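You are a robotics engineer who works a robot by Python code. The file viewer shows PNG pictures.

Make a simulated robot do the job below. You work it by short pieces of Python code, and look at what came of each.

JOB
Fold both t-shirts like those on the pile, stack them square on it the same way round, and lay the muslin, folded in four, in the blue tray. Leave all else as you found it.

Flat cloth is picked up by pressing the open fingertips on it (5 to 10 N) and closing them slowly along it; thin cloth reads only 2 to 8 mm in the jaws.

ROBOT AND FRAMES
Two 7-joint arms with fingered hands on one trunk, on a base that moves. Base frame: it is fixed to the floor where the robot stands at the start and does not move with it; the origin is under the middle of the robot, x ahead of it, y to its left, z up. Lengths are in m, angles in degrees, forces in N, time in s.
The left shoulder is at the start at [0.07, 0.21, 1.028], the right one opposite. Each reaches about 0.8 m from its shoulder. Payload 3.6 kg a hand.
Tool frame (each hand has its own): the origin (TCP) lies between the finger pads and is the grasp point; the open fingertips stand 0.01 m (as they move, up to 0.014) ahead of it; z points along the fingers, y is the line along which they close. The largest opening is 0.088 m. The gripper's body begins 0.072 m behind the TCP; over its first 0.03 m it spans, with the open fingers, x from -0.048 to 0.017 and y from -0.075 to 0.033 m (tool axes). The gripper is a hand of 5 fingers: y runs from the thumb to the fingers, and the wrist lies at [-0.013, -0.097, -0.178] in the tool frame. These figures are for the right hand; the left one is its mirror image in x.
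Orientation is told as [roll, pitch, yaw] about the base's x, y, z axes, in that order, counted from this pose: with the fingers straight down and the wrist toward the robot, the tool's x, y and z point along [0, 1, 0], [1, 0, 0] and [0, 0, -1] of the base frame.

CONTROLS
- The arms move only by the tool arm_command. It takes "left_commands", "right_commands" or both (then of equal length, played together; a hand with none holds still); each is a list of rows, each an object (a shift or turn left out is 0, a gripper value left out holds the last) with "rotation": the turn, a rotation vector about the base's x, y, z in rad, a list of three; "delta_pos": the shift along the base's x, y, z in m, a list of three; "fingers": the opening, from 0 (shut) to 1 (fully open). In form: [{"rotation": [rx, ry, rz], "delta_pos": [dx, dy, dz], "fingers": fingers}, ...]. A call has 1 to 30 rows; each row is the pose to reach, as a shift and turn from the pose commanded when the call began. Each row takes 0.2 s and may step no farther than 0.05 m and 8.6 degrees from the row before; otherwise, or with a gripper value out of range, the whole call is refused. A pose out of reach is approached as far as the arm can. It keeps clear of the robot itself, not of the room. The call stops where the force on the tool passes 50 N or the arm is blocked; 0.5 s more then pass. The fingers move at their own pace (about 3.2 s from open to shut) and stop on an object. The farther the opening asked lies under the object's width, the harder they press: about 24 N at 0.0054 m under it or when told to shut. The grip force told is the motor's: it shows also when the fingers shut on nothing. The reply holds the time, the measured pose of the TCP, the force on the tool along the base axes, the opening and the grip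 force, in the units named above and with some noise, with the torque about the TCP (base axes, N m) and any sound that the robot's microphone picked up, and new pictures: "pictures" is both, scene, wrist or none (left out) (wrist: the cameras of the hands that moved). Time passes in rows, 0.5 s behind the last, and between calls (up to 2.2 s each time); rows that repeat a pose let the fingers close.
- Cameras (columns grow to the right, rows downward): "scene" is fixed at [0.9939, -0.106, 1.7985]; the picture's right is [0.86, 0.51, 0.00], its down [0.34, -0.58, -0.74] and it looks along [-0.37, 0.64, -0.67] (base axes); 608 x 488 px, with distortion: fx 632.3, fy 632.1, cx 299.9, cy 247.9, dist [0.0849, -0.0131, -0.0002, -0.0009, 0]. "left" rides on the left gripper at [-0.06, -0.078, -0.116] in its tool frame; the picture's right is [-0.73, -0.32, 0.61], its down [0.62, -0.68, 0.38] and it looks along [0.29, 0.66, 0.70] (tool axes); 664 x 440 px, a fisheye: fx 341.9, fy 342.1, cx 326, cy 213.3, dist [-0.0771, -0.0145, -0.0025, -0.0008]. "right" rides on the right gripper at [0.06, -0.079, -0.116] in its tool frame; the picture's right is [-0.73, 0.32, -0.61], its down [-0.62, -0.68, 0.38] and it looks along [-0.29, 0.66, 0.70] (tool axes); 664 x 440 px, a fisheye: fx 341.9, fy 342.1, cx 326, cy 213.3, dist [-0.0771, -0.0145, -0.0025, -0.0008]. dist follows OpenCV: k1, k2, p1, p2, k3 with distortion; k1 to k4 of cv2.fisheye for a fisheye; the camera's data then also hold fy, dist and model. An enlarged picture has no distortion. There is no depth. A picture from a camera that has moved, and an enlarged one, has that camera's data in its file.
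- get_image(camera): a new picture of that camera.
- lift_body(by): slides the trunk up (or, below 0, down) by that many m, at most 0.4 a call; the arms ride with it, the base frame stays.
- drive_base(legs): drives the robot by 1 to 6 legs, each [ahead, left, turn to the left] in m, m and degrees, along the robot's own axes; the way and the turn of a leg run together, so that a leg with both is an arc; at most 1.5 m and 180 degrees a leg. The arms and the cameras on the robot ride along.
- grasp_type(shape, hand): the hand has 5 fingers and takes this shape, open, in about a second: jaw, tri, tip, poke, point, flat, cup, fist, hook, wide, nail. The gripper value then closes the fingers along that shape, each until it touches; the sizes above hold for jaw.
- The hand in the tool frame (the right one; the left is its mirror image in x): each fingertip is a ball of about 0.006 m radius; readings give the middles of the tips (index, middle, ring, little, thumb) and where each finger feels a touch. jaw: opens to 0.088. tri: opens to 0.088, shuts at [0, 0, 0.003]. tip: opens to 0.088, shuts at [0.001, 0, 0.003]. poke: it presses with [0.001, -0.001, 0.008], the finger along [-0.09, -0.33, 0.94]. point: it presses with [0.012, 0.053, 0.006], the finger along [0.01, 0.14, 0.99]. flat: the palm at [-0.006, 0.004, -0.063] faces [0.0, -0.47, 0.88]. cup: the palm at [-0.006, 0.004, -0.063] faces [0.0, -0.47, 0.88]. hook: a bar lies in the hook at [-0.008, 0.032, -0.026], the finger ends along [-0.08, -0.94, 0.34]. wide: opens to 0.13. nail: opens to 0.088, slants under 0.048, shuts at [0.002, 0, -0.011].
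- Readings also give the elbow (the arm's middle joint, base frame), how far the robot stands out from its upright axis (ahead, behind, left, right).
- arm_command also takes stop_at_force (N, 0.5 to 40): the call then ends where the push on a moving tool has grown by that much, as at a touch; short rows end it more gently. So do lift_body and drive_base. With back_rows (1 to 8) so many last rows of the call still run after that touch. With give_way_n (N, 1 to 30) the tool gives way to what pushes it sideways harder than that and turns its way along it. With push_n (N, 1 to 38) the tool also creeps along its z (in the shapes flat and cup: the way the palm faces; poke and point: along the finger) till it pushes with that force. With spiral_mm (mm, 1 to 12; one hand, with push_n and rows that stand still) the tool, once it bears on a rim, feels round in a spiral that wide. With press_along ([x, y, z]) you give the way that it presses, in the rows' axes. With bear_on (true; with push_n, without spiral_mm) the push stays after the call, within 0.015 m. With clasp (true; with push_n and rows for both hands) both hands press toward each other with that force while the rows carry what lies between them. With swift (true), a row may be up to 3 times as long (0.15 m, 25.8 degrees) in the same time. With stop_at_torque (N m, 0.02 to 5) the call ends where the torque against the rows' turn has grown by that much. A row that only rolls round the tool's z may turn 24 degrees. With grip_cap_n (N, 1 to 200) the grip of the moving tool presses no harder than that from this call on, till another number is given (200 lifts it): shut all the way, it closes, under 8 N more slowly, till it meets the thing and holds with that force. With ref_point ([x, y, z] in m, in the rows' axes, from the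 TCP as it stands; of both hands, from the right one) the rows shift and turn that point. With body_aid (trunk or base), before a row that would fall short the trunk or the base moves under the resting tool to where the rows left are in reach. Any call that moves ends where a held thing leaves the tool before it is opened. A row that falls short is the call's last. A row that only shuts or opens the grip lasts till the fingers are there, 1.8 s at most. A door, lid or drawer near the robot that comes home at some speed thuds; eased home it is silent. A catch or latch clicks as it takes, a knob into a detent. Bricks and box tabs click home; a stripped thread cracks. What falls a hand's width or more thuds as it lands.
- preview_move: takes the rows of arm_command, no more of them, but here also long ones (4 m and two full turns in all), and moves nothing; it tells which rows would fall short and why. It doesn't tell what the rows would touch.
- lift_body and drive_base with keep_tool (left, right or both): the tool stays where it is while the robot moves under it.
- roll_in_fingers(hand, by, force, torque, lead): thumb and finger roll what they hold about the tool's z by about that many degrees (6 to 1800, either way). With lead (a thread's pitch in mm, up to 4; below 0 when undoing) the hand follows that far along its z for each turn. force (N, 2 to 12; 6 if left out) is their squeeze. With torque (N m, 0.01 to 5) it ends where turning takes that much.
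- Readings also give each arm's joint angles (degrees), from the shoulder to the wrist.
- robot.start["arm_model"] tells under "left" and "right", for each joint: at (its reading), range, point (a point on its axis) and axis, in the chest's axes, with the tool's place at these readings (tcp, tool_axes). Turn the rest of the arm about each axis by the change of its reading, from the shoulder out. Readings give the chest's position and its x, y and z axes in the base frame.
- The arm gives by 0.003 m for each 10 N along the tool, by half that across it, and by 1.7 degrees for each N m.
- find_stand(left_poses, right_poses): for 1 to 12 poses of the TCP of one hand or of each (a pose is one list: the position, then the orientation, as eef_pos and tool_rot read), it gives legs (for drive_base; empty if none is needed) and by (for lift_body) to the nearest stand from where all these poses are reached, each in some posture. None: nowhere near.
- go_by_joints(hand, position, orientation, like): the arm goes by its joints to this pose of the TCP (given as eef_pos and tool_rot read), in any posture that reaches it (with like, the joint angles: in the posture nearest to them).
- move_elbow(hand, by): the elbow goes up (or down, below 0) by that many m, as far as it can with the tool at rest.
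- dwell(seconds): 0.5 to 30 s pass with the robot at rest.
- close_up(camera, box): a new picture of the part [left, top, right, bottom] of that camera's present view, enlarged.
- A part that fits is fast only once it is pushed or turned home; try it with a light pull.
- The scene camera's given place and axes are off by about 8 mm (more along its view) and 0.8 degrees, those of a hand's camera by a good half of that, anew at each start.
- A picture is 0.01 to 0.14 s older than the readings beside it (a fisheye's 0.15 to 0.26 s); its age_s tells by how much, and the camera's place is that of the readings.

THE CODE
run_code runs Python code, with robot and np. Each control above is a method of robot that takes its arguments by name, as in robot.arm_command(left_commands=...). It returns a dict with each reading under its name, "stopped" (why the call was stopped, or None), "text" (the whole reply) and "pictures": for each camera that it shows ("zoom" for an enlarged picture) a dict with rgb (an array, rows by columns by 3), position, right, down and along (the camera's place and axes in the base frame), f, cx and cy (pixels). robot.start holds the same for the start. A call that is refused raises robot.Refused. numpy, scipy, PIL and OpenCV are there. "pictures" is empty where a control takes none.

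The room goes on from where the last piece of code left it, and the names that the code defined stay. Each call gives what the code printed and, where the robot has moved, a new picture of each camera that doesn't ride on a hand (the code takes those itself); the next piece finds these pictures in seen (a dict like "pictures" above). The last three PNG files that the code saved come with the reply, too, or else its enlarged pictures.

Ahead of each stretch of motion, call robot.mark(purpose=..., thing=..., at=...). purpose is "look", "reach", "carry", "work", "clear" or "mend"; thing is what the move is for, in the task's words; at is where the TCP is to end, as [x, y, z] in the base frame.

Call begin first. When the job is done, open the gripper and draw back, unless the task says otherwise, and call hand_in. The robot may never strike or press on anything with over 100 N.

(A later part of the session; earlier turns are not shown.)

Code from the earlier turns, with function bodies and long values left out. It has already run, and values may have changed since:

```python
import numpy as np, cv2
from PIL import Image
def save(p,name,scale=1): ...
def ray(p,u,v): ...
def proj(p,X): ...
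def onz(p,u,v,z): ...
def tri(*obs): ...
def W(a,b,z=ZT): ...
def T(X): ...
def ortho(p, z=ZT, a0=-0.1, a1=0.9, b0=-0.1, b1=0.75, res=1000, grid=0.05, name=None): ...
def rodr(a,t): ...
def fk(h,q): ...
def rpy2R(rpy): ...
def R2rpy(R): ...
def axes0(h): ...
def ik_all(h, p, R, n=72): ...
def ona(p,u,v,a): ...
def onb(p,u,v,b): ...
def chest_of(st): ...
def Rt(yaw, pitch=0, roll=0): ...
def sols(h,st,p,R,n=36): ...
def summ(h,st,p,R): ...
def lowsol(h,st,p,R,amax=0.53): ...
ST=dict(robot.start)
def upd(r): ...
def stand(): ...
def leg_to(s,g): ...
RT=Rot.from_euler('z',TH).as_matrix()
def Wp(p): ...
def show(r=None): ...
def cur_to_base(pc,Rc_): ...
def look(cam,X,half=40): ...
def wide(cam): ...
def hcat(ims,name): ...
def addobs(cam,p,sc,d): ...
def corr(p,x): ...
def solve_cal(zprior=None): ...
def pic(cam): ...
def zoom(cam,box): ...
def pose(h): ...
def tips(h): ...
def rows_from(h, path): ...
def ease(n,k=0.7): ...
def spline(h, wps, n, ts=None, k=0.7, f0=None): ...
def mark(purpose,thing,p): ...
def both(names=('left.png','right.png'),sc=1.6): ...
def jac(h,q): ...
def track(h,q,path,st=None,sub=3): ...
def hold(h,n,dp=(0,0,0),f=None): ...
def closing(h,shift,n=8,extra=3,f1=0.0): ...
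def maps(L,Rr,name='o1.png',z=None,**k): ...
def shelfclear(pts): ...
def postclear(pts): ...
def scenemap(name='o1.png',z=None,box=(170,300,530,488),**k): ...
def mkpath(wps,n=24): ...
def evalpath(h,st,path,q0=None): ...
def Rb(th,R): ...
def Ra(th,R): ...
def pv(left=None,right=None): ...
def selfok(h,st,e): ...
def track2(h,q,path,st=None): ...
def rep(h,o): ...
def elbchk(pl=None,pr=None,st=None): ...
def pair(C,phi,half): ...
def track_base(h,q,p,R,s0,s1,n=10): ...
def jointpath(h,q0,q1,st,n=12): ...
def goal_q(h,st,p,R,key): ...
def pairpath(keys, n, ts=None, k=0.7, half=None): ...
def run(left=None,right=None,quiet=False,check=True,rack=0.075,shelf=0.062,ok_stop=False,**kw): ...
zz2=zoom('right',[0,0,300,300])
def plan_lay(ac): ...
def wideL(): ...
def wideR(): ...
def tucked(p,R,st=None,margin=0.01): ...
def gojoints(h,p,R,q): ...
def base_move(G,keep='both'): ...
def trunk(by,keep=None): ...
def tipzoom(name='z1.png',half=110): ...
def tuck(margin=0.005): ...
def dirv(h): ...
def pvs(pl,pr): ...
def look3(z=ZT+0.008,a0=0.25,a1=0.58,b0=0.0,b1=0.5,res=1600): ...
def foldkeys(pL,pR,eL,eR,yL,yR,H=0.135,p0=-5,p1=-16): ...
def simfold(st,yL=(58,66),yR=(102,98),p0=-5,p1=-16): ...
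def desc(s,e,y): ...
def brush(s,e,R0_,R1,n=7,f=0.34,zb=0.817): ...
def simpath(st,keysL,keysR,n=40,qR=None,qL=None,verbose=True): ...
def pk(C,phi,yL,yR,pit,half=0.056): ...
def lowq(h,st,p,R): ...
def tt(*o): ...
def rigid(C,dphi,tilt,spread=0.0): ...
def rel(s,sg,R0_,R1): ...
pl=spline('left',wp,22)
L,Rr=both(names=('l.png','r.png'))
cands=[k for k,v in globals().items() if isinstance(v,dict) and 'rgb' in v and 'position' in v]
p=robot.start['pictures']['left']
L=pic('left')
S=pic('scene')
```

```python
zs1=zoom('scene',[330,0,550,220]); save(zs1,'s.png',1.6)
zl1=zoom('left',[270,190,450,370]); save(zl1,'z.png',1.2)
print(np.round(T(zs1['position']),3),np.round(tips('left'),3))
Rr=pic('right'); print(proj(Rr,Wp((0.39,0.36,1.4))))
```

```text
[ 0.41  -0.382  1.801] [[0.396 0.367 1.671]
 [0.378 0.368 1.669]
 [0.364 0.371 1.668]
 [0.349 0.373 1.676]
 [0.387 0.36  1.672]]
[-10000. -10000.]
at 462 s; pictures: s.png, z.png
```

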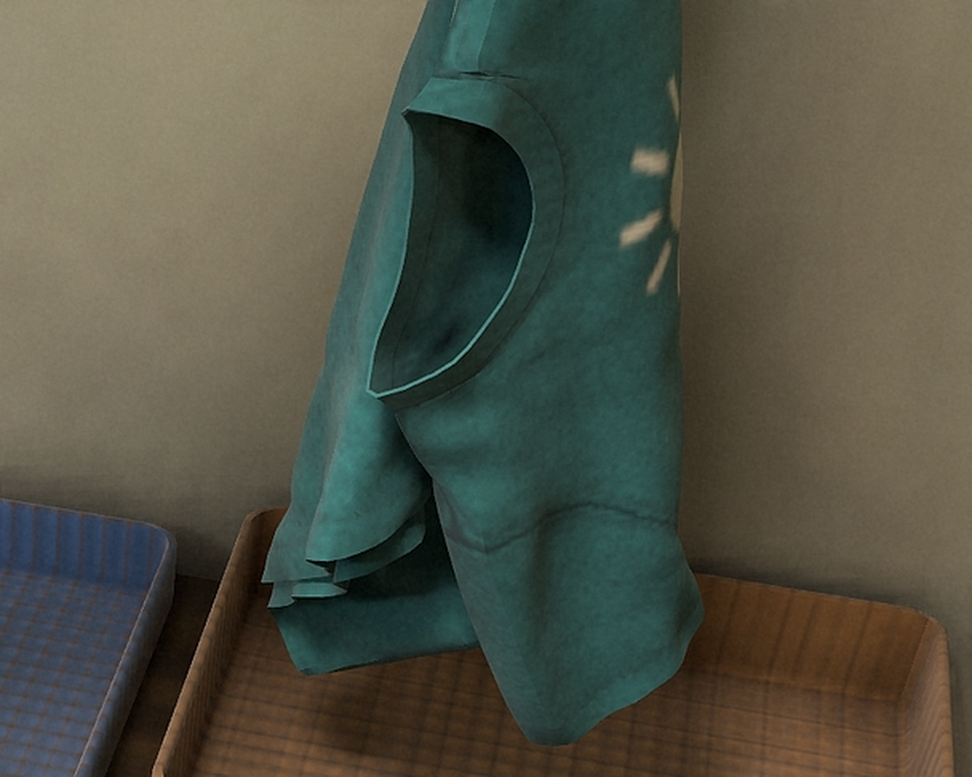

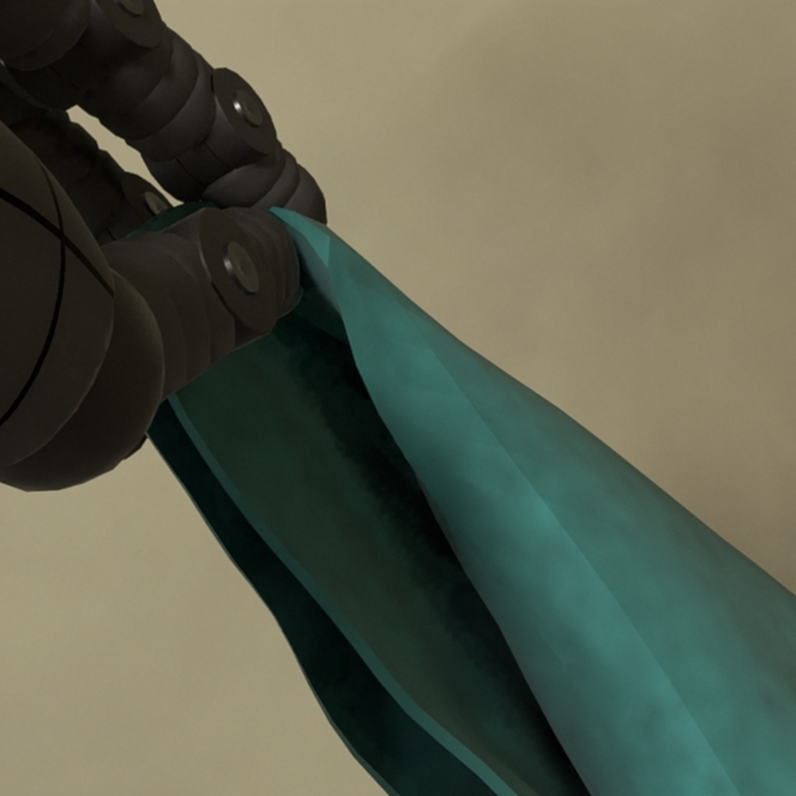

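```python
st=stand(); c_,Rc_=chest_of(st)
def good(h,p,R,st=None,q6=72):
    st=st or stand(); c,Rc=chest_of(st); out=[]
    for x in sols(h,st,np.array(p,float),R,72):
        if abs(x[1][5])<q6 and x[3]>4 and selfok(h,st,x[2]):
            pts=c+fk(h,x[1])[2]@Rc.T
            if postclear(pts)>0.09 and shelfclear(pts)>0.08: out.append(x)
    return out
for P in [(0.30,0.22,1.36),(0.22,0.22,1.38),(0.15,0.22,1.38),(0.30,0.22,1.5),(0.2,0.22,1.5)]:
    s=''
    for pit in (5,-10,-25):
        ok=[y for y in range(80,171,10) if any(x[1][5]<0 for x in good('left',P,Rt(y,pit)))]
        s+=' pit%d:%s'%(pit,(ok[0],ok[-1]) if ok else None)
    Q=np.array(P)+[0.04,-0.03,-0.36]
    for roll in (45,60,80):
        ok=[y+90 for y in range(-20,81,10) if good('right',Q,Rt(y,0,roll))]
        s+=' | roll%d psi:%s'%(roll,(ok[0],ok[-1]) if ok else None)
    print(P,s)
```

```text
(0.3, 0.22, 1.36)  pit5:(80, 140) pit-10:(80, 130) pit-25:(80, 110) | roll45 psi:(120, 170) | roll60 psi:(110, 170) | roll80 psi:(110, 170)
(0.22, 0.22, 1.38)  pit5:(80, 140) pit-10:(80, 140) pit-25:(80, 120) | roll45 psi:(130, 170) | roll60 psi:(120, 170) | roll80 psi:(120, 170)
(0.15, 0.22, 1.38)  pit5:(80, 140) pit-10:(80, 140) pit-25:(100, 120) | roll45 psi:(140, 170) | roll60 psi:(130, 170) | roll80 psi:(130, 170)
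(0.3, 0.22, 1.5)  pit5:(80, 100) pit-10:(80, 100) pit-25:(80, 100) | roll45 psi:None | roll60 psi:(120, 170) | roll80 psi:(110, 170)
(0.2, 0.22, 1.5)  pit5:(80, 100) pit-10:(80, 100) pit-25:(80, 90) | roll45 psi:(160, 160) | roll60 psi:(140, 170) | roll80 psi:(120, 170)
at 462 s; pictures: none, as the robot has not moved
```

```python
PL=np.array([0.305,0.205,1.315])
wl=[((0.355,0.27,1.665),Rt(72,-42),None),((0.33,0.205,1.60),Rt(84,-34),None),((0.312,0.2,1.45),Rt(103,-20),None),(PL,Rt(122,-8),None)]
Rp=Rt(48,0,58); Q=np.array([0.35,0.19,0.955]); pre=Q-0.115*Rp[:,2]; print(pre)
wr=[((0.34,0.15,0.95),Rt(90,-6,18),0.4),((0.41,0.125,1.0),Rt(58,-1,48),0.5),(pre,Rp,0.5)]
n=24
pl=spline('left',wl,n); pr=spline('right',wr,17); pr=pr+[pr[-1]]*(n-len(pr))
oL=track2('left',ST['left_joint angles'],pl); oR=track2('right',ST['right_joint angles'],pr); rep('left',oL); rep('right',oR); print(pvs(pl,pr))
for x,y in list(zip(oL,oR))[::3]: print(np.round(x[0]).astype(int),np.round(x[1][3],2),np.round(y[0]).astype(int),np.round(y[1][3],2),np.round(y[1][5],2))
o2=track2('right',oR[-1][0],mkpath([(pre,Rp),(Q,Rp),((0.43,0.15,1.08),Rt(62,-10,30)),((0.49,0.12,1.19),Rt(80,-35,0))],20)); rep('right',o2)
for y in o2[::3]: print(np.round(y[0]).astype(int),np.round(y[1][3],2),np.round(y[1][5],2))
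```

```text
[0.42247559 0.12474268 1.01594072]
  left shelf 0.329 rack 0.260 q6 -80 q4 67..107 flags [] end [ 143   -9 -121  104  104  -78  129] [0.12 0.03 1.63]
  right shelf 0.220 rack 0.050 q6 -52 q4 100..127 flags [] end [-39  10  -3 127   7 -22  68] [ 0.5  -0.34  1.14]
every row is in reach
[130   7 -84  67  65 -54  54] [0.04 0.08 1.6 ] [  3  14 -44 100  -7 -52  29] [ 0.51 -0.14  1.1 ] [0.32 0.08 1.08]
[134  10 -84  78  64 -64  63] [0.02 0.06 1.61] [ -3  18 -39 108  -4 -51  34] [ 0.54 -0.17  1.1 ] [0.36 0.06 1.09]
[140  12 -84  87  68 -78  71] [0.01 0.04 1.63] [-12  23 -29 117   1 -50  43] [ 0.56 -0.21  1.11] [0.41 0.04 1.1 ]
[154  12 -98  99  82 -79  87] [ 0.01 -0.02  1.67] [-25  23 -17 123   3 -39  54] [ 0.57 -0.27  1.13] [ 0.45 -0.    1.11]
[ 157    7 -106  104   90  -79  100] [ 0.03 -0.03  1.68] [-34  19  -8 126   7 -32  63] [ 0.55 -0.31  1.14] [ 0.48 -0.03  1.11]
[ 156    1 -113  107   97  -78  111] [ 0.07 -0.02  1.67] [-38  11  -4 127   7 -24  68] [ 0.51 -0.34  1.14] [ 0.48 -0.05  1.1 ]
[ 151   -4 -117  106  101  -78  121] [0.09 0.   1.66] [-39  10  -3 127   7 -22  68] [ 0.5  -0.34  1.14] [ 0.47 -0.05  1.1 ]
[ 146   -7 -120  105  103  -78  127] [0.11 0.02 1.64] [-39  10  -3 127   7 -22  68] [ 0.5  -0.34  1.14] [ 0.47 -0.05  1.1 ]
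  right shelf 0.276 rack 0.000 q6 -64 q4 106..143 flags [(14, 'X'), (15, 'X'), (16, 'X'), (17, 'X'), (18, 'X'), (19, 'X')] end [-19  43 -17 143 -27 -60  61] [ 0.66 -0.23  1.17]
[-39  10  -3 127   7 -22  68] [ 0.5  -0.34  1.14] [ 0.47 -0.05  1.1 ]
[-28   2 -10 112  -6 -19  73] [ 0.46 -0.29  1.11] [ 0.42 -0.01  1.05]
[-23   5 -15 106 -23 -19  92] [ 0.47 -0.26  1.1 ] [0.4  0.01 1.04]
[-22  15 -19 119 -19 -36  85] [ 0.53 -0.26  1.11] [0.42 0.01 1.09]
[-21  31 -17 139  -9 -58  76] [ 0.6  -0.25  1.14] [ 0.46 -0.    1.19]
[-19  37 -17 143 -14 -63  69] [ 0.63 -0.24  1.15] [ 0.47 -0.    1.22]
[-19  41 -18 143 -24 -62  63] [ 0.65 -0.23  1.16] [ 0.47 -0.    1.22]
at 462 s; pictures: scene
```

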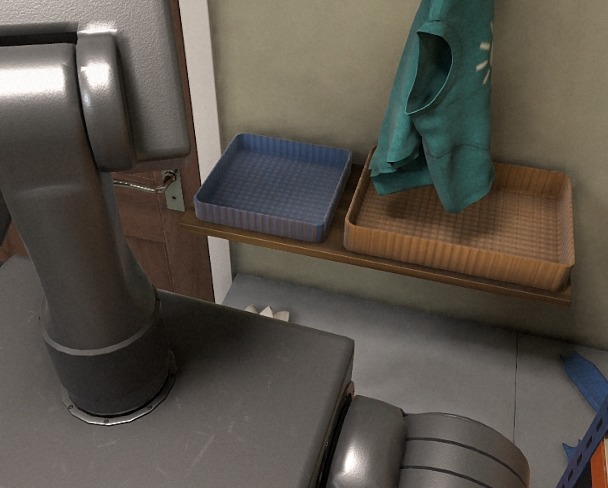

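```python
def best(h,p,R,st):
    so=[x for x in sols(h,st,np.array(p,float),R,120) if abs(x[1][5])<76 and x[3]>3 and selfok(h,st,x[2]) and x[1][5]<0]
    if not so: return None
    c,Rc=chest_of(st)
    v=[(postclear(c+fk(h,x[1])[2]@Rc.T),x) for x in so]
    m=max(v,key=lambda t:t[0]); return round(m[0],3),np.round(m[1][2],2).tolist(),int(m[1][1][3]),int(m[1][1][5])
for st in [(0.19,-0.40,88,1.397),(0.19,-0.46,88,1.397),(0.16,-0.42,84,1.397),(0.19,-0.46,88,1.30),(0.16,-0.46,84,1.30)]:
    print(st)
    for nm,h,p,R in [('Lhang','left',(0.28,0.12,1.33),Rt(118,-10)),('Rpre','right',(0.38,0.03,1.03),Rt(40,0,58)),('Rpinch','right',(0.32,0.10,0.97),Rt(40,0,58)),
                 ('Rtop0','right',(0.51,0.04,1.14),Rt(78,-10,0)),('Rtop30','right',(0.51,0.04,1.14),Rt(78,-30,0)),('Rtop30r','right',(0.51,0.04,1.14),Rt(70,-30,10)),('Ltop','left',(0.17,0.04,1.09),Rt(80,-20,-15)),('Rmid','right',(0.51,0.22,0.98),Rt(78,-25,0)),('Lmid','left',(0.17,0.20,0.96),Rt(80,-25,-15))]:
        print('  ',nm,best(h,p,R,st))
```

```text
(0.19, -0.4, 88, 1.397)
   Lhang (np.float64(0.291), [0.09, -0.12, 1.6], 84, -74)
   Rpre (np.float64(0.206), [0.41, -0.45, 1.11], 122, -32)
   Rpinch (np.float64(0.194), [0.43, -0.36, 1.09], 99, -28)
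   Rtop0 (np.float64(0.038), [0.6, -0.17, 1.56], 134, -46)
   Rtop30 (np.float64(0.139), [0.46, -0.38, 1.1], 137, -59)
   Rtop30r (np.float64(0.132), [0.48, -0.39, 1.1], 137, -56)
   Ltop (np.float64(0.514), [-0.11, -0.03, 1.42], 129, -69)
   Rmid (np.float64(0.121), [0.34, -0.05, 1.33], 77, -45)
   Lmid (np.float64(0.515), [-0.06, -0.03, 1.31], 75, -43)
(0.19, -0.46, 88, 1.397)
   Lhang (np.float64(0.291), [0.09, -0.15, 1.57], 69, -74)
   Rpre (np.float64(0.194), [0.42, -0.44, 1.09], 113, -35)
   Rpinch (np.float64(0.191), [0.43, -0.36, 1.09], 88, -29)
   Rtop0 (np.float64(0.043), [0.59, -0.21, 1.55], 122, -39)
   Rtop30 (np.float64(0.139), [0.47, -0.38, 1.1], 127, -59)
   Rtop30r (np.float64(0.132), [0.42, -0.38, 1.09], 127, -59)
   Ltop (np.float64(0.514), [-0.1, -0.09, 1.44], 118, -58)
   Rmid (np.float64(0.121), [0.37, -0.11, 1.31], 57, -31)
   Lmid (np.float64(0.515), [-0.04, -0.1, 1.29], 56, -29)
(0.16, -0.42, 84, 1.397)
   Lhang (np.float64(0.291), [0.09, -0.13, 1.59], 76, -74)
   Rpre (np.float64(0.21), [0.4, -0.45, 1.1], 117, -33)
   Rpinch (np.float64(0.22), [0.4, -0.37, 1.09], 93, -26)
   Rtop0 (np.float64(0.051), [0.58, -0.2, 1.55], 125, -39)
   Rtop30 (np.float64(0.139), [0.47, -0.39, 1.1], 130, -58)
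   Rtop30r (np.float64(0.132), [0.47, -0.39, 1.1], 129, -56)
   Ltop (np.float64(0.514), [-0.1, -0.03, 1.43], 126, -70)
   Rmid (np.float64(0.121), [0.34, -0.08, 1.31], 64, -38)
   Lmid (np.float64(0.515), [-0.07, -0.04, 1.3], 71, -42)
(0.19, -0.46, 88, 1.3)
   Lhang (np.float64(0.291), [0.11, -0.19, 1.51], 58, -74)
   Rpre (np.float64(0.199), [0.43, -0.42, 0.99], 129, -55)
   Rpinch (np.float64(0.2), [0.43, -0.36, 1.0], 106, -45)
   Rtop0 (np.float64(0.025), [0.59, -0.27, 1.5], 125, -32)
   Rtop30 (np.float64(0.024), [0.59, -0.25, 1.49], 134, -57)
   Rtop30r (np.float64(0.054), [0.58, -0.34, 1.06], 134, -75)
   Ltop (np.float64(0.514), [-0.12, -0.12, 1.43], 127, -52)
   Rmid (np.float64(0.121), [0.34, -0.1, 1.3], 76, -34)
   Lmid (np.float64(0.515), [-0.07, -0.08, 1.28], 76, -33)
(0.16, -0.46, 84, 1.3)
   Lhang None
   Rpre (np.float64(0.21), [0.4, -0.42, 0.99], 126, -55)
   Rpinch (np.float64(0.231), [0.39, -0.37, 1.0], 104, -43)
   Rtop0 (np.float64(0.044), [0.57, -0.28, 1.5], 120, -28)
   Rtop30 (np.float64(0.092), [0.54, -0.34, 1.05], 129, -75)
   Rtop30r (np.float64(0.117), [0.51, -0.34, 1.03], 129, -75)
   Ltop (np.float64(0.514), [-0.11, -0.1, 1.43], 128, -56)
   Rmid (np.float64(0.121), [0.34, -0.11, 1.29], 69, -32)
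   Lmid (np.float64(0.515), [-0.08, -0.06, 1.29], 79, -36)
at 462 s; pictures: none, as the robot has not moved
```

```python
mark('carry','teal t-shirt (over the table)',(0.315,0.14,1.667))
print(leg_to(stand(),(0.17,-0.45,87.5)))
r=base_move((0.17,-0.45,87.5),keep=None); show(r)
L,Rr=both(names=('l.png','r.png'))
```

```text
[-0.2214904112237915, 0.06438145507625656, -0.20000000000000284]
stopped: None t 464.9
left [0.3142 0.1412 1.6657] [ -0.7 -44.8  62.4] F [-1.2  1.  -3.3] w 0.0009 g 23.8 elb [-0.03 -0.14  1.59] q [129   6 -84  65  65 -52  52]
right [ 0.181  -0.0259  0.9191] [ 1.00e-01 -7.80e+00  1.12e+02] F [ 0.8 -1.5  0.3] w 0.0253 g 0.0 elb [ 0.43 -0.35  1.1 ] q [  4  13 -45 100  -7 -52  28]
stand [ 0.172 -0.458 87.6    1.397] out [0.62, 0.27, 0.28, 0.33]
at 466 s; pictures: scene, l.png, r.png
```

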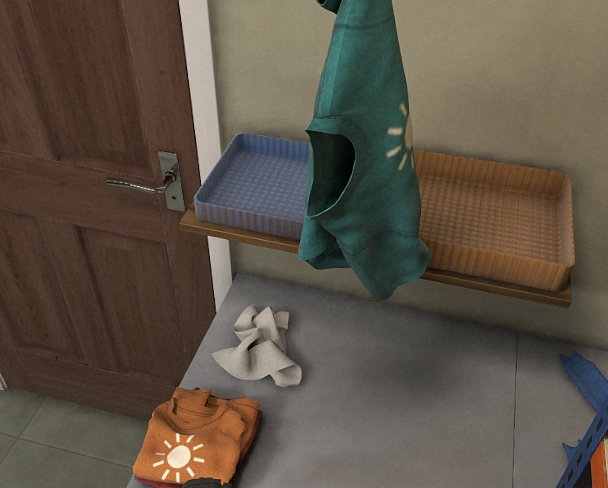

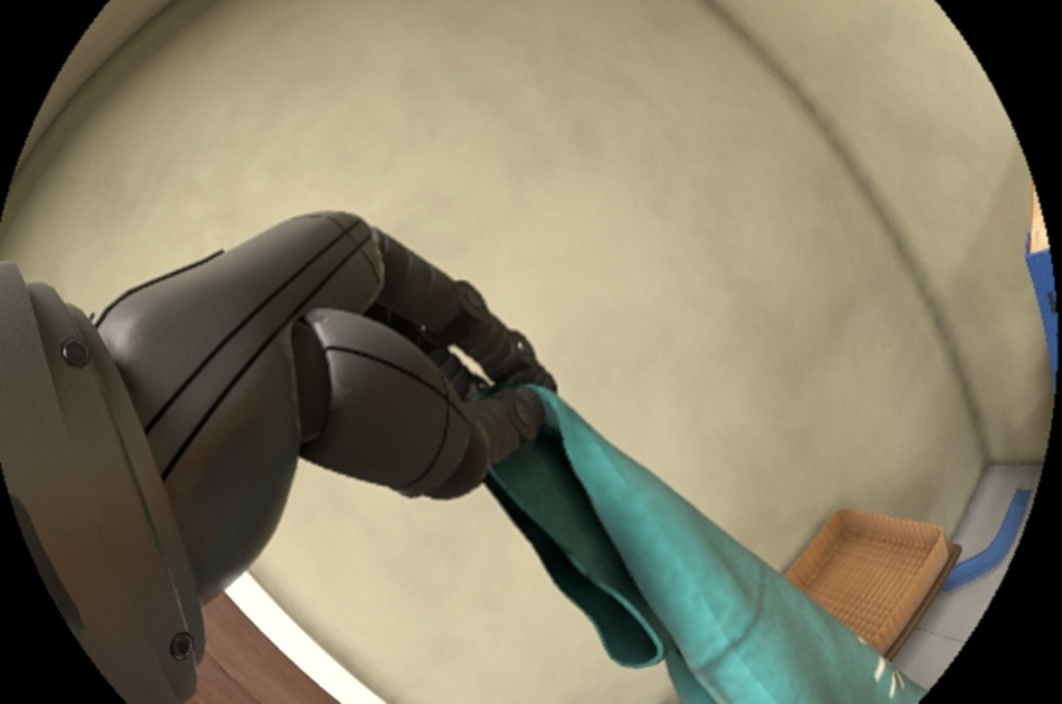

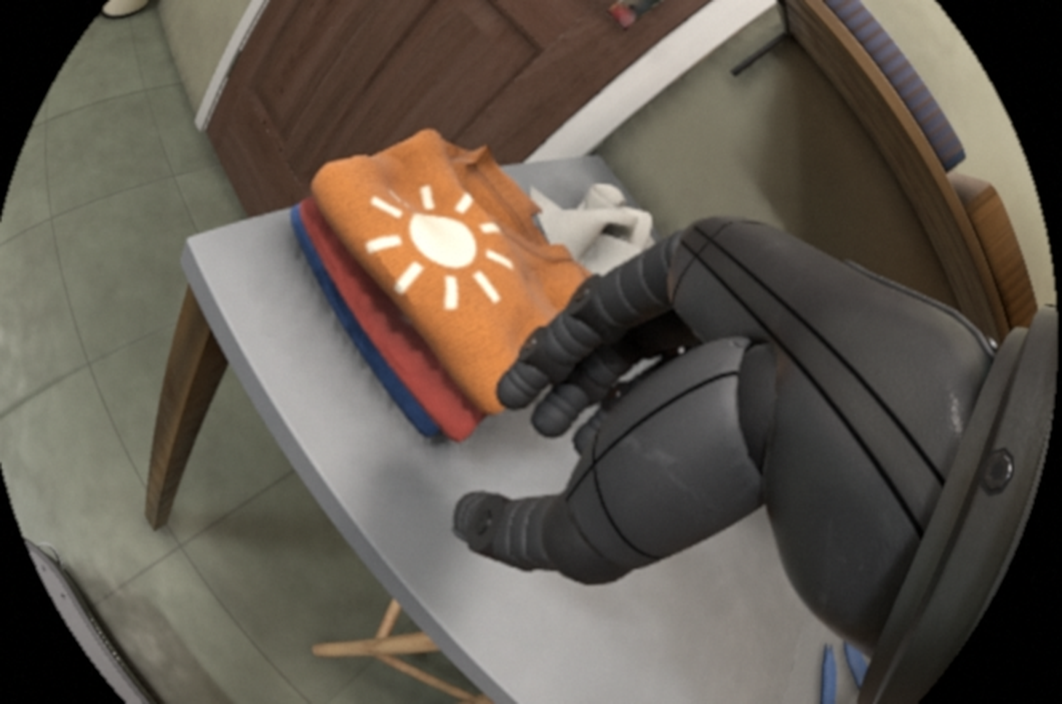

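```python
Ssave=pic('scene')
PL=np.array([0.285,0.12,1.35])
wl=[((0.30,0.13,1.53),Rt(84,-30),None),(PL,Rt(116,-10),None)]
Rp=Rt(42,0,58); Q=np.array([0.33,0.09,0.99]); pre=Q-0.115*Rp[:,2]; print(pre)
wr=[((0.30,-0.015,0.975),Rt(82,-4,26),0.42),(pre,Rp,0.5)]
n=20
pl=spline('left',wl,n); pr=spline('right',wr,17); pr=pr+[pr[-1]]*(n-len(pr))
oL=track2('left',ST['left_joint angles'],pl); oR=track2('right',ST['right_joint angles'],pr); rep('left',oL); rep('right',oR); print(pvs(pl,pr))
for x,y in list(zip(oL,oR))[::3]: print(np.round(x[0]).astype(int),np.round(x[1][3],2),np.round(y[0]).astype(int),np.round(y[1][3],2),np.round(y[1][5],2))
o2=track2('right',oR[-1][0],mkpath([(pre,Rp),(Q,Rp),((0.43,0.08,1.05),Rt(62,-15,30)),((0.51,0.04,1.14),Rt(78,-32,5))],20)); rep('right',o2)
for y in o2[::3]: print(np.round(y[0]).astype(int),np.round(y[1][3],2),np.round(y[1][5],2))
```

```text
[0.39525732 0.01752441 1.05094072]
  left shelf 0.414 rack 0.290 q6 -80 q4 63..74 flags [] end [ 127  -15 -124   64   96  -79  100] [ 0.08 -0.15  1.56]
  right shelf 0.428 rack 0.123 q6 -52 q4 99..119 flags [] end [-16   6   2 119   9 -38  67] [ 0.42 -0.45  1.09]
every row is in reach
[128   5 -84  63  65 -52  52] [-0.02 -0.14  1.59] [  5  13 -44  99  -5 -52  28] [ 0.44 -0.35  1.1 ] [ 0.25 -0.13  1.08]
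[128   5 -87  68  63 -59  60] [-0.02 -0.14  1.59] [  1  18 -37 105   1 -51  33] [ 0.46 -0.37  1.1 ] [ 0.29 -0.13  1.1 ]
[127   4 -91  72  62 -69  69] [-0.01 -0.14  1.58] [ -3  22 -27 111  10 -51  41] [ 0.49 -0.39  1.11] [ 0.35 -0.13  1.12]
[125   0 -94  74  63 -78  78] [ 0.   -0.13  1.57] [-11  21 -14 115  13 -45  51] [ 0.49 -0.43  1.11] [ 0.4  -0.15  1.12]
[ 129   -5 -108   72   76  -79   90] [ 0.03 -0.14  1.58] [-15  15  -4 118  12 -40  60] [ 0.46 -0.45  1.1 ] [ 0.42 -0.16  1.13]
[ 129  -10 -116   68   86  -79   97] [ 0.06 -0.14  1.57] [-16   8   1 119  10 -39  66] [ 0.43 -0.45  1.1 ] [ 0.43 -0.16  1.13]
[ 127  -14 -121   65   93  -80  100] [ 0.08 -0.14  1.56] [-16   6   2 119   9 -38  67] [ 0.42 -0.45  1.09] [ 0.43 -0.16  1.13]
  right shelf 0.368 rack 0.028 q6 -49 q4 95..125 flags [] end [ -5  56 -11 125  -1 -49  63] [ 0.64 -0.4   1.22]
[-16   6   2 119   9 -38  67] [ 0.42 -0.45  1.09] [ 0.43 -0.16  1.13]
[ -7   5  -8 103  -6 -32  81] [ 0.41 -0.41  1.09] [ 0.38 -0.12  1.09]
[ -2   5 -11  95 -12 -29  88] [ 0.41 -0.38  1.09] [ 0.36 -0.09  1.07]
[  1  16 -16 100  -7 -37  81] [ 0.47 -0.37  1.1 ] [ 0.39 -0.09  1.1 ]
[  4  33 -19 107   4 -45  72] [ 0.55 -0.36  1.14] [ 0.45 -0.08  1.16]
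[  3  43 -18 114   4 -47  67] [ 0.59 -0.37  1.17] [ 0.47 -0.1   1.19]
[ -2  52 -14 123   1 -48  64] [ 0.63 -0.39  1.2 ] [ 0.49 -0.13  1.23]
at 468 s; pictures: scene
```

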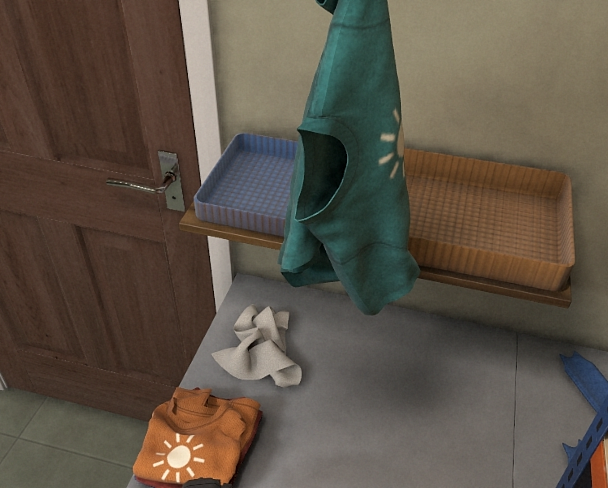

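```python
zs2=zoom('scene',[210,90,440,320]); save(zs2,'s.png',1.6); print(zs2['rgb'].shape, zs1['rgb'].shape)
def onb(p,u,v,b):
    o,d=ray(p,u,v); o=T(o); d=RT.T@d; return o+d*(b-o[1])/d[1]
for nm,uv in (('Lcollar',(404,112)),('Rcollar',(372,393)),('seam',(487,550)),('tip',(545,745)),('hemlow',(308,674)),('hemL',(263,581)),('armpit',(678,525))):
    print(nm,[np.round(onb(zs1,uv[0]/1.6,uv[1]/1.6,b)-[0.384,0.36,1.667],3) for b in (0.28,0.32,0.36,0.40,0.44)])
```

```text
(486, 608, 3) (486, 608, 3)
Lcollar [array([-0.027, -0.08 , -0.149]), array([-0.03 , -0.04 , -0.166]), array([-0.033,  0.   , -0.183]), array([-0.037,  0.04 , -0.2  ]), array([-0.04 ,  0.08 , -0.217])]
Rcollar [array([-0.025, -0.08 , -0.243]), array([-0.028, -0.04 , -0.266]), array([-0.031,  0.   , -0.289]), array([-0.034,  0.04 , -0.312]), array([-0.037,  0.08 , -0.334])]
seam [array([ 0.021, -0.08 , -0.295]), array([ 0.021, -0.04 , -0.321]), array([ 0.021,  0.   , -0.347]), array([ 0.02 ,  0.04 , -0.373]), array([ 0.02 ,  0.08 , -0.399])]
tip [array([ 0.054, -0.08 , -0.372]), array([ 0.056, -0.04 , -0.403]), array([ 0.057,  0.   , -0.433]), array([ 0.059,  0.04 , -0.464]), array([ 0.061,  0.08 , -0.494])]
hemlow [array([-0.033, -0.08 , -0.359]), array([-0.036, -0.04 , -0.389]), array([-0.04 ,  0.   , -0.419]), array([-0.044,  0.04 , -0.449]), array([-0.047,  0.08 , -0.478])]
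hemL [array([-0.053, -0.08 , -0.323]), array([-0.058, -0.04 , -0.35 ]), array([-0.062,  0.   , -0.378]), array([-0.067,  0.04 , -0.406]), array([-0.072,  0.08 , -0.433])]
armpit [array([ 0.08 , -0.08 , -0.274]), array([ 0.083, -0.04 , -0.299]), array([ 0.086, -0.   , -0.324]), array([ 0.089,  0.04 , -0.348]), array([ 0.093,  0.08 , -0.373])]
at 470 s; pictures: s.png
```

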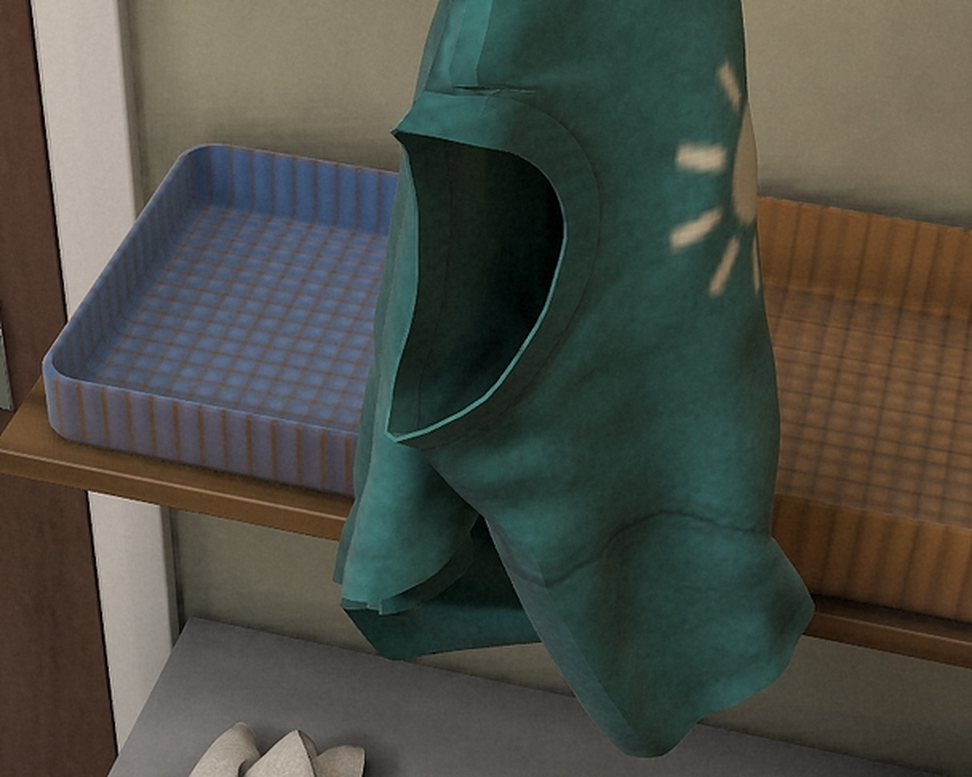

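```python
PL=np.array([0.30,0.135,1.245])
wl=[((0.305,0.135,1.48),Rt(84,-30),None),(PL,Rt(116,-10),None)]
Rp=Rt(42,0,55); Q=np.array([0.32,0.15,0.89]); pre=Q-0.15*Rp[:,2]; print(pre)
wr=[((0.30,-0.005,0.95),Rt(82,-4,24),0.42),(pre,Rp,0.5)]
n=24
pl=spline('left',wl,n); pr=spline('right',wr,17); pr=pr+[pr[-1]]*(n-len(pr))
oL=track2('left',ST['left_joint angles'],pl); oR=track2('right',ST['right_joint angles'],pr); rep('left',oL); rep('right',oR); print(pvs(pl,pr))
for x,y in list(zip(oL,oR))[::3]: print(np.round(x[0]).astype(int),np.round(x[1][3],2),np.round(y[0]).astype(int),np.round(y[1][3],2),np.round(y[1][5],2))
o2=track2('right',oR[-1][0],mkpath([(pre,Rp),(Q,Rp),((0.43,0.08,1.02),Rt(62,-20,30)),((0.51,0.04,1.14),Rt(78,-40,5))],20)); rep('right',o2)
for y in o2[::3]: print(np.round(y[0]).astype(int),np.round(y[1][3],2),np.round(y[1][5],2))
```

```text
[0.40221796 0.05868771 0.97603647]
  left shelf 0.336 rack 0.278 q6 -80 q4 60..79 flags [] end [ 110  -17 -121   60   80  -79  106] [ 0.09 -0.11  1.48]
  right shelf 0.407 rack 0.132 q6 -51 q4 99..107 flags [] end [ -8   6   1  99   9 -29  64] [ 0.42 -0.41  1.09]
every row is in reach
[128   5 -84  63  65 -52  52] [-0.02 -0.14  1.59] [  5  13 -44  99  -5 -51  28] [ 0.44 -0.35  1.1 ] [ 0.25 -0.13  1.08]
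[127   6 -87  69  62 -57  60] [-0.03 -0.14  1.59] [  2  17 -37 103   0 -50  33] [ 0.46 -0.37  1.1 ] [ 0.29 -0.13  1.09]
[126   6 -91  75  58 -64  70] [-0.02 -0.13  1.58] [ -2  21 -27 106   8 -49  41] [ 0.48 -0.39  1.1 ] [ 0.35 -0.13  1.1 ]
[123   3 -95  78  57 -72  79] [-0.01 -0.12  1.56] [ -7  19 -16 106  11 -41  50] [ 0.48 -0.41  1.1 ] [ 0.4  -0.13  1.09]
[119  -1 -98  78  57 -79  88] [ 0.01 -0.11  1.54] [ -9  13  -7 103  11 -33  58] [ 0.45 -0.42  1.1 ] [ 0.42 -0.13  1.08]
[ 118   -6 -108   74   65  -80   98] [ 0.04 -0.11  1.53] [ -8   7   0  99   9 -29  63] [ 0.42 -0.41  1.09] [ 0.43 -0.12  1.07]
[ 116  -12 -115   68   73  -79  103] [ 0.07 -0.11  1.51] [ -8   6   1  99   9 -29  64] [ 0.42 -0.41  1.09] [ 0.43 -0.12  1.07]
[ 111  -16 -119   62   77  -80  106] [ 0.09 -0.11  1.49] [ -8   6   1  99   9 -29  64] [ 0.42 -0.41  1.09] [ 0.43 -0.12  1.07]
  right shelf 0.342 rack 0.027 q6 -42 q4 55..125 flags [] end [-10  52 -10 125 -15 -42  70] [ 0.63 -0.41  1.2 ]
[ -8   6   1  99   9 -29  64] [ 0.42 -0.41  1.09] [ 0.43 -0.12  1.07]
[  7   1  -7  70 -13 -15  83] [ 0.39 -0.33  1.1 ] [ 0.37 -0.06  1.  ]
[ 15  -5  -3  55 -26  -8  90] [ 0.37 -0.29  1.11] [ 0.35 -0.03  0.98]
[  9   8 -15  74 -19 -21  85] [ 0.43 -0.33  1.1 ] [ 0.38 -0.05  1.03]
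[  3  30 -21 100  -7 -35  77] [ 0.53 -0.36  1.13] [ 0.44 -0.09  1.11]
[ -2  41 -18 113  -9 -40  73] [ 0.58 -0.39  1.16] [ 0.47 -0.12  1.16]
[ -8  50 -12 122 -14 -42  71] [ 0.62 -0.41  1.19] [ 0.49 -0.14  1.2 ]
at 470 s; pictures: scene
```

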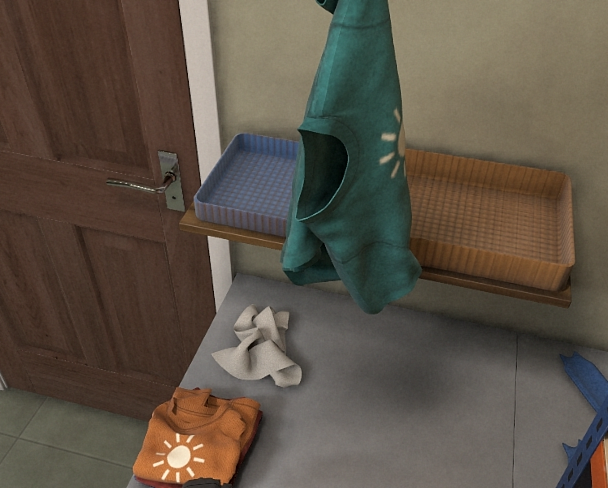

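```python
wl=[((0.305,0.135,1.48),Rt(84,-26),None),(PL,Rt(116,-3),None)]
pl=spline('left',wl,n)
rep('left',track2('left',ST['left_joint angles'],pl))
mark('reach','teal t-shirt (right shoulder)',pre)
run(left=pl,right=pr)
L,Rr=both(names=(None,'r.png')); zs=zoom('scene',[220,268,440,488]); save(zs,'s.png',1.6)
```

```text
left shelf 0.330 rack 0.285 q6 -80 q4 56..75 flags [] end [ 108  -16 -117   56   83  -80  100] [ 0.09 -0.11  1.48]
stopped: None t 475.9
left [0.3    0.1323 1.2456] [  0.2  -3.2 115.9] F [-0.2  0.6 -0.1] w 0.0009 g 24.2 elb [ 0.08 -0.1   1.48] q [ 109  -15 -116   60   82  -81  103]
right [0.4007 0.0579 0.9768] [54.7 -0.1 42. ] F [ 2.7 -2.  -0.9] w 0.0422 g 0.0 elb [ 0.44 -0.41  1.1 ] q [ -9  11  -4 101   3 -28  75]
stand [ 0.172 -0.458 87.6    1.396] out [0.62, 0.27, 0.27, 0.32]
at 476 s; pictures: scene, r.png, s.png
```

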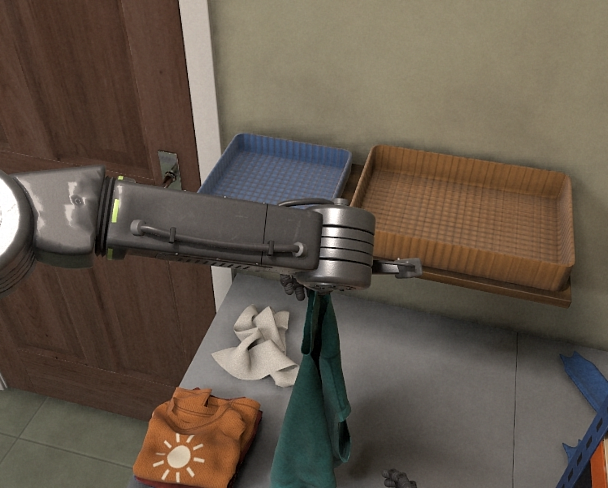

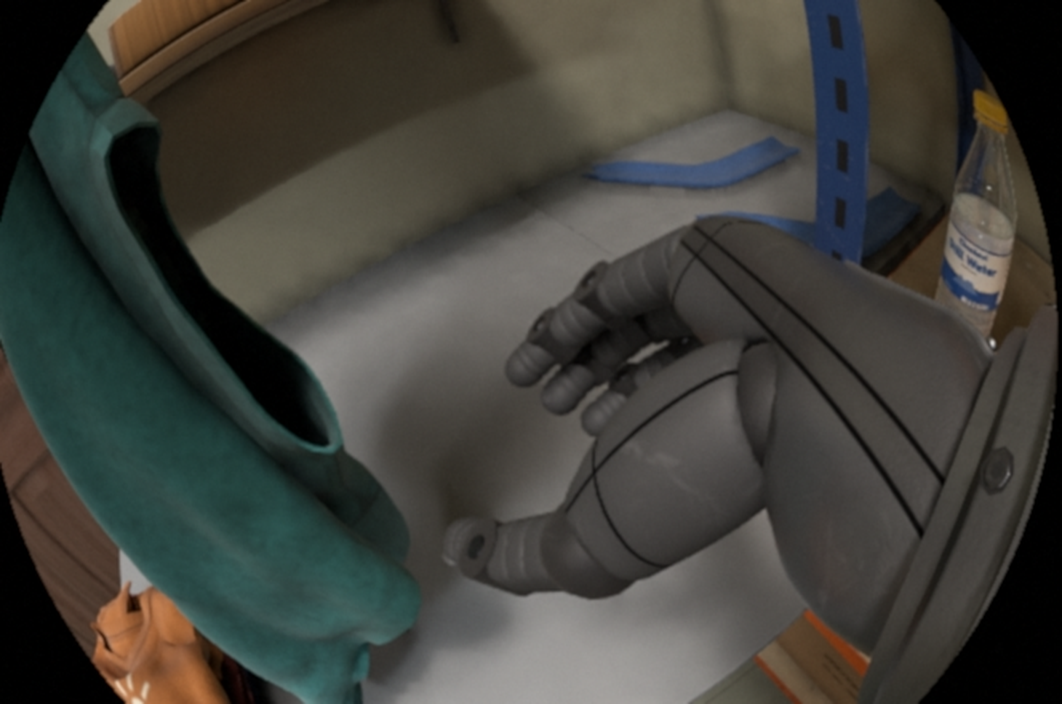

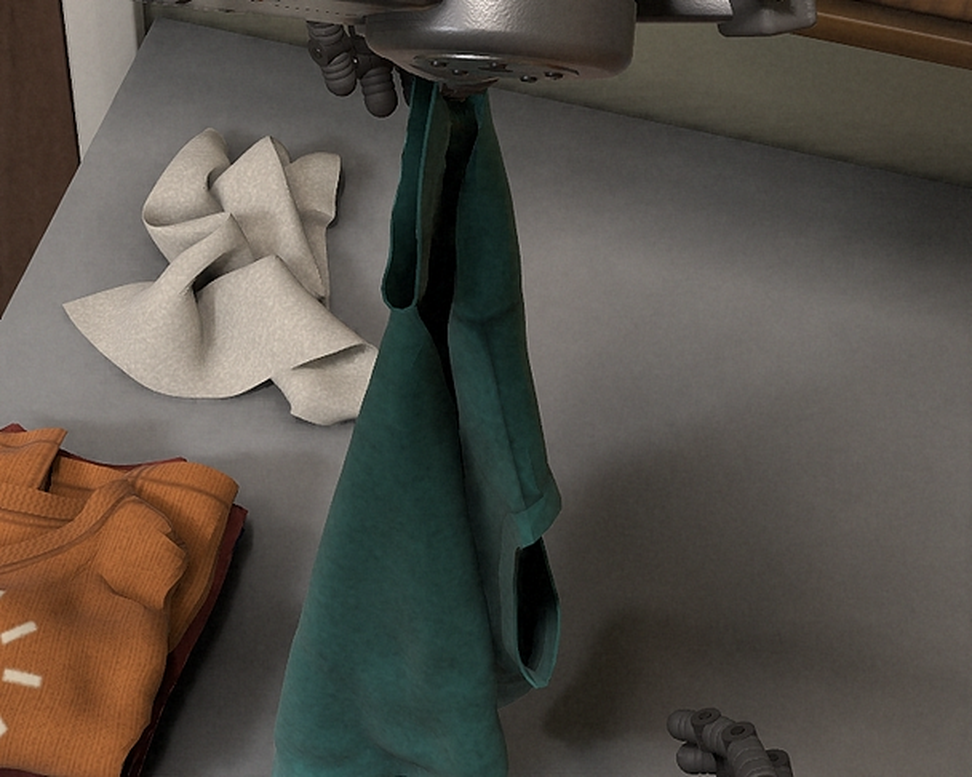

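```python
zr=zoom('right',[100,220,320,440]); zs=zoom('scene',[262,388,362,488]); Rr=pic('right')
save(zr,'z.png',1.5); save(zs,'s.png',1.6); save(Rr,'r.png',1.6); print(np.round(T(zr['position']),3), zr['rgb'].shape, zs['rgb'].shape)
```

```text
[ 0.386 -0.033  1.089] (664, 664, 3) (486, 608, 3)
at 476 s; pictures: z.png, s.png, r.png
```

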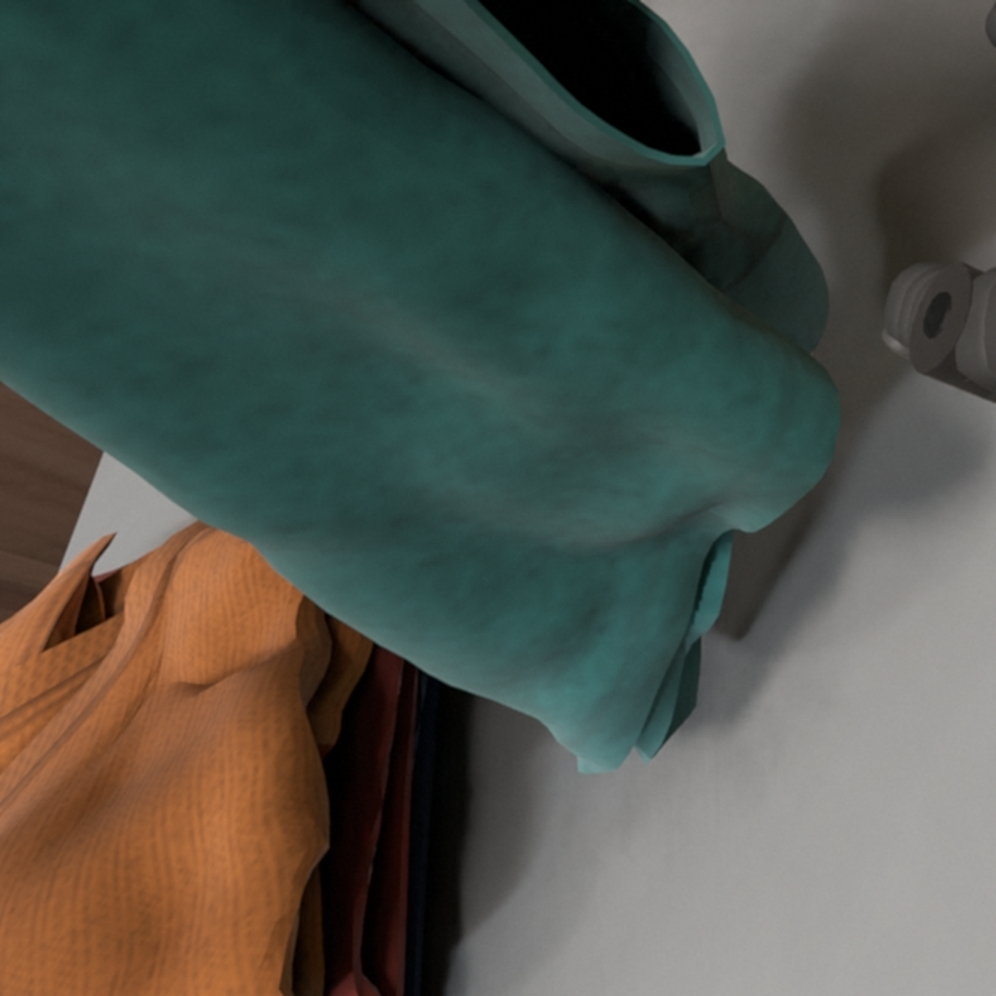

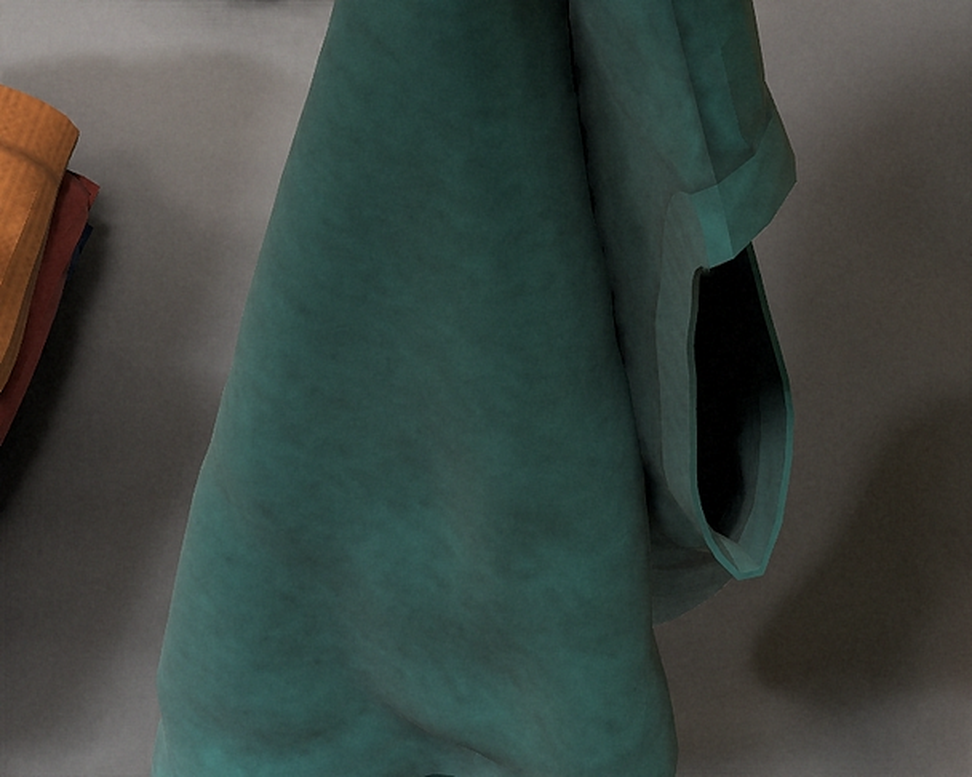

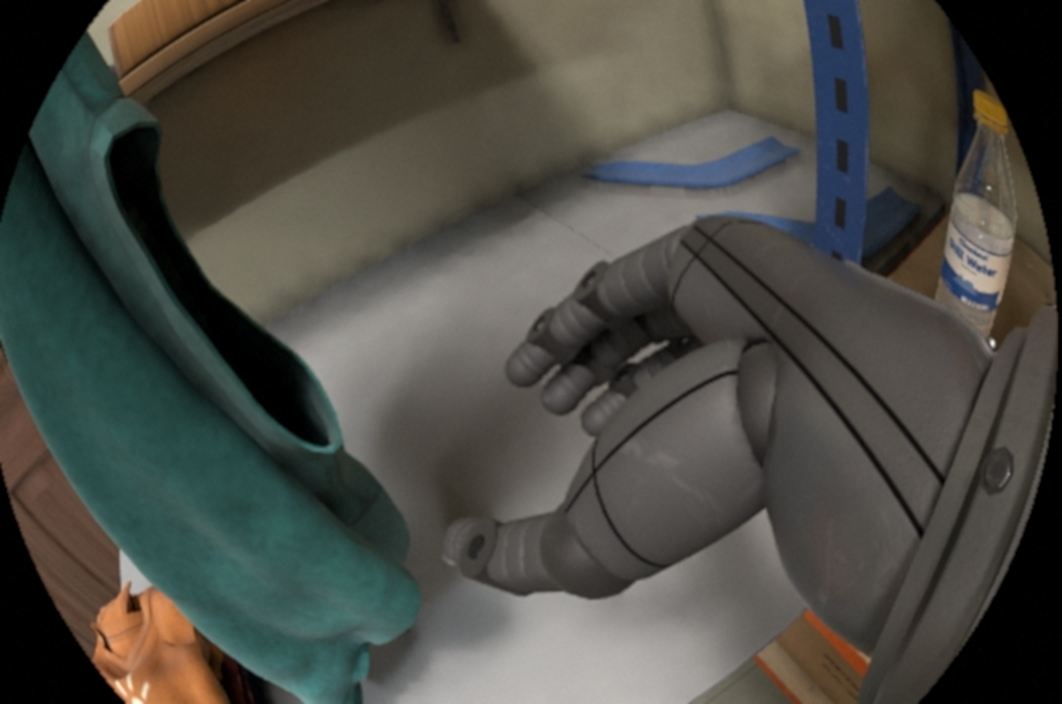

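```python
zr_h=zr; zs_h=zs; Rr_h=Rr
print('Rcollar',tt((zr,712/1.5,162/1.5),(zs,750/1.6,577/1.6)))
print('Lcollar',tt((Rr,112/1.6,137/1.6),(zs,706/1.6,268/1.6)))
def onzt(p,u,v,z): return np.round(T(onz(p,u,v,z)),3)
for nm,uv in (('shoulder seam',(762,252)),('shoulder kink',(722,222)),('sleeve edge',(828,305)),('hem fold R',(838,410)),('hem fold top',(720,292)),('hem corner',(600,770))):
    print(nm,[onzt(zr,uv[0]/1.5,uv[1]/1.5,z) for z in (0.92,0.89,0.86,0.83,0.80)])
for nm,uv in (('hem silhouette',(650,600)),('hem sil low',(678,750)),('sleeve',(690,608))):
    print(nm,[onzt(zs,uv[0]/1.6,uv[1]/1.6,z) for z in (0.95,0.92,0.89,0.86,0.83,0.80)])
zz=zoom('right',[170,250,290,370]); im=Image.fromarray((255*(zz['rgb']/255.)**0.55).astype(np.uint8)).resize((996,996)); im.save('z.png')
```

```text
Rcollar (array([0.36 , 0.073, 0.994]), [0.0002, 0.0002])
Lcollar (array([0.35 , 0.07 , 1.092]), [0.0031, 0.0031])
shoulder seam [array([0.346, 0.116, 0.92 ]), array([0.338, 0.143, 0.89 ]), array([0.331, 0.17 , 0.86 ]), array([0.324, 0.196, 0.83 ]), array([0.317, 0.223, 0.8  ])]
shoulder kink [array([0.338, 0.133, 0.92 ]), array([0.33 , 0.162, 0.89 ]), array([0.322, 0.192, 0.86 ]), array([0.313, 0.221, 0.83 ]), array([0.305, 0.251, 0.8  ])]
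sleeve edge [array([0.356, 0.092, 0.92 ]), array([0.351, 0.114, 0.89 ]), array([0.345, 0.136, 0.86 ]), array([0.34 , 0.158, 0.83 ]), array([0.335, 0.18 , 0.8  ])]
hem fold R [array([0.35 , 0.067, 0.92 ]), array([0.344, 0.085, 0.89 ]), array([0.338, 0.103, 0.86 ]), array([0.331, 0.121, 0.83 ]), array([0.325, 0.139, 0.8  ])]
hem fold top [array([0.333, 0.112, 0.92 ]), array([0.324, 0.138, 0.89 ]), array([0.314, 0.164, 0.86 ]), array([0.305, 0.19 , 0.83 ]), array([0.296, 0.215, 0.8  ])]
hem corner [array([0.294, 0.036, 0.92 ]), array([0.278, 0.048, 0.89 ]), array([0.262, 0.06 , 0.86 ]), array([0.246, 0.072, 0.83 ]), array([0.23 , 0.084, 0.8  ])]
hem silhouette [array([0.34 , 0.088, 0.95 ]), array([0.338, 0.105, 0.92 ]), array([0.336, 0.121, 0.89 ]), array([0.333, 0.138, 0.86 ]), array([0.331, 0.154, 0.83 ]), array([0.328, 0.171, 0.8  ])]
hem sil low [array([0.352, 0.061, 0.95 ]), array([0.35 , 0.077, 0.92 ]), array([0.348, 0.092, 0.89 ]), array([0.346, 0.108, 0.86 ]), array([0.344, 0.124, 0.83 ]), array([0.342, 0.139, 0.8  ])]
sleeve [array([0.348, 0.088, 0.95 ]), array([0.346, 0.105, 0.92 ]), array([0.343, 0.122, 0.89 ]), array([0.341, 0.138, 0.86 ]), array([0.339, 0.155, 0.83 ]), array([0.337, 0.172, 0.8  ])]
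at 476 s; pictures: z.png
```

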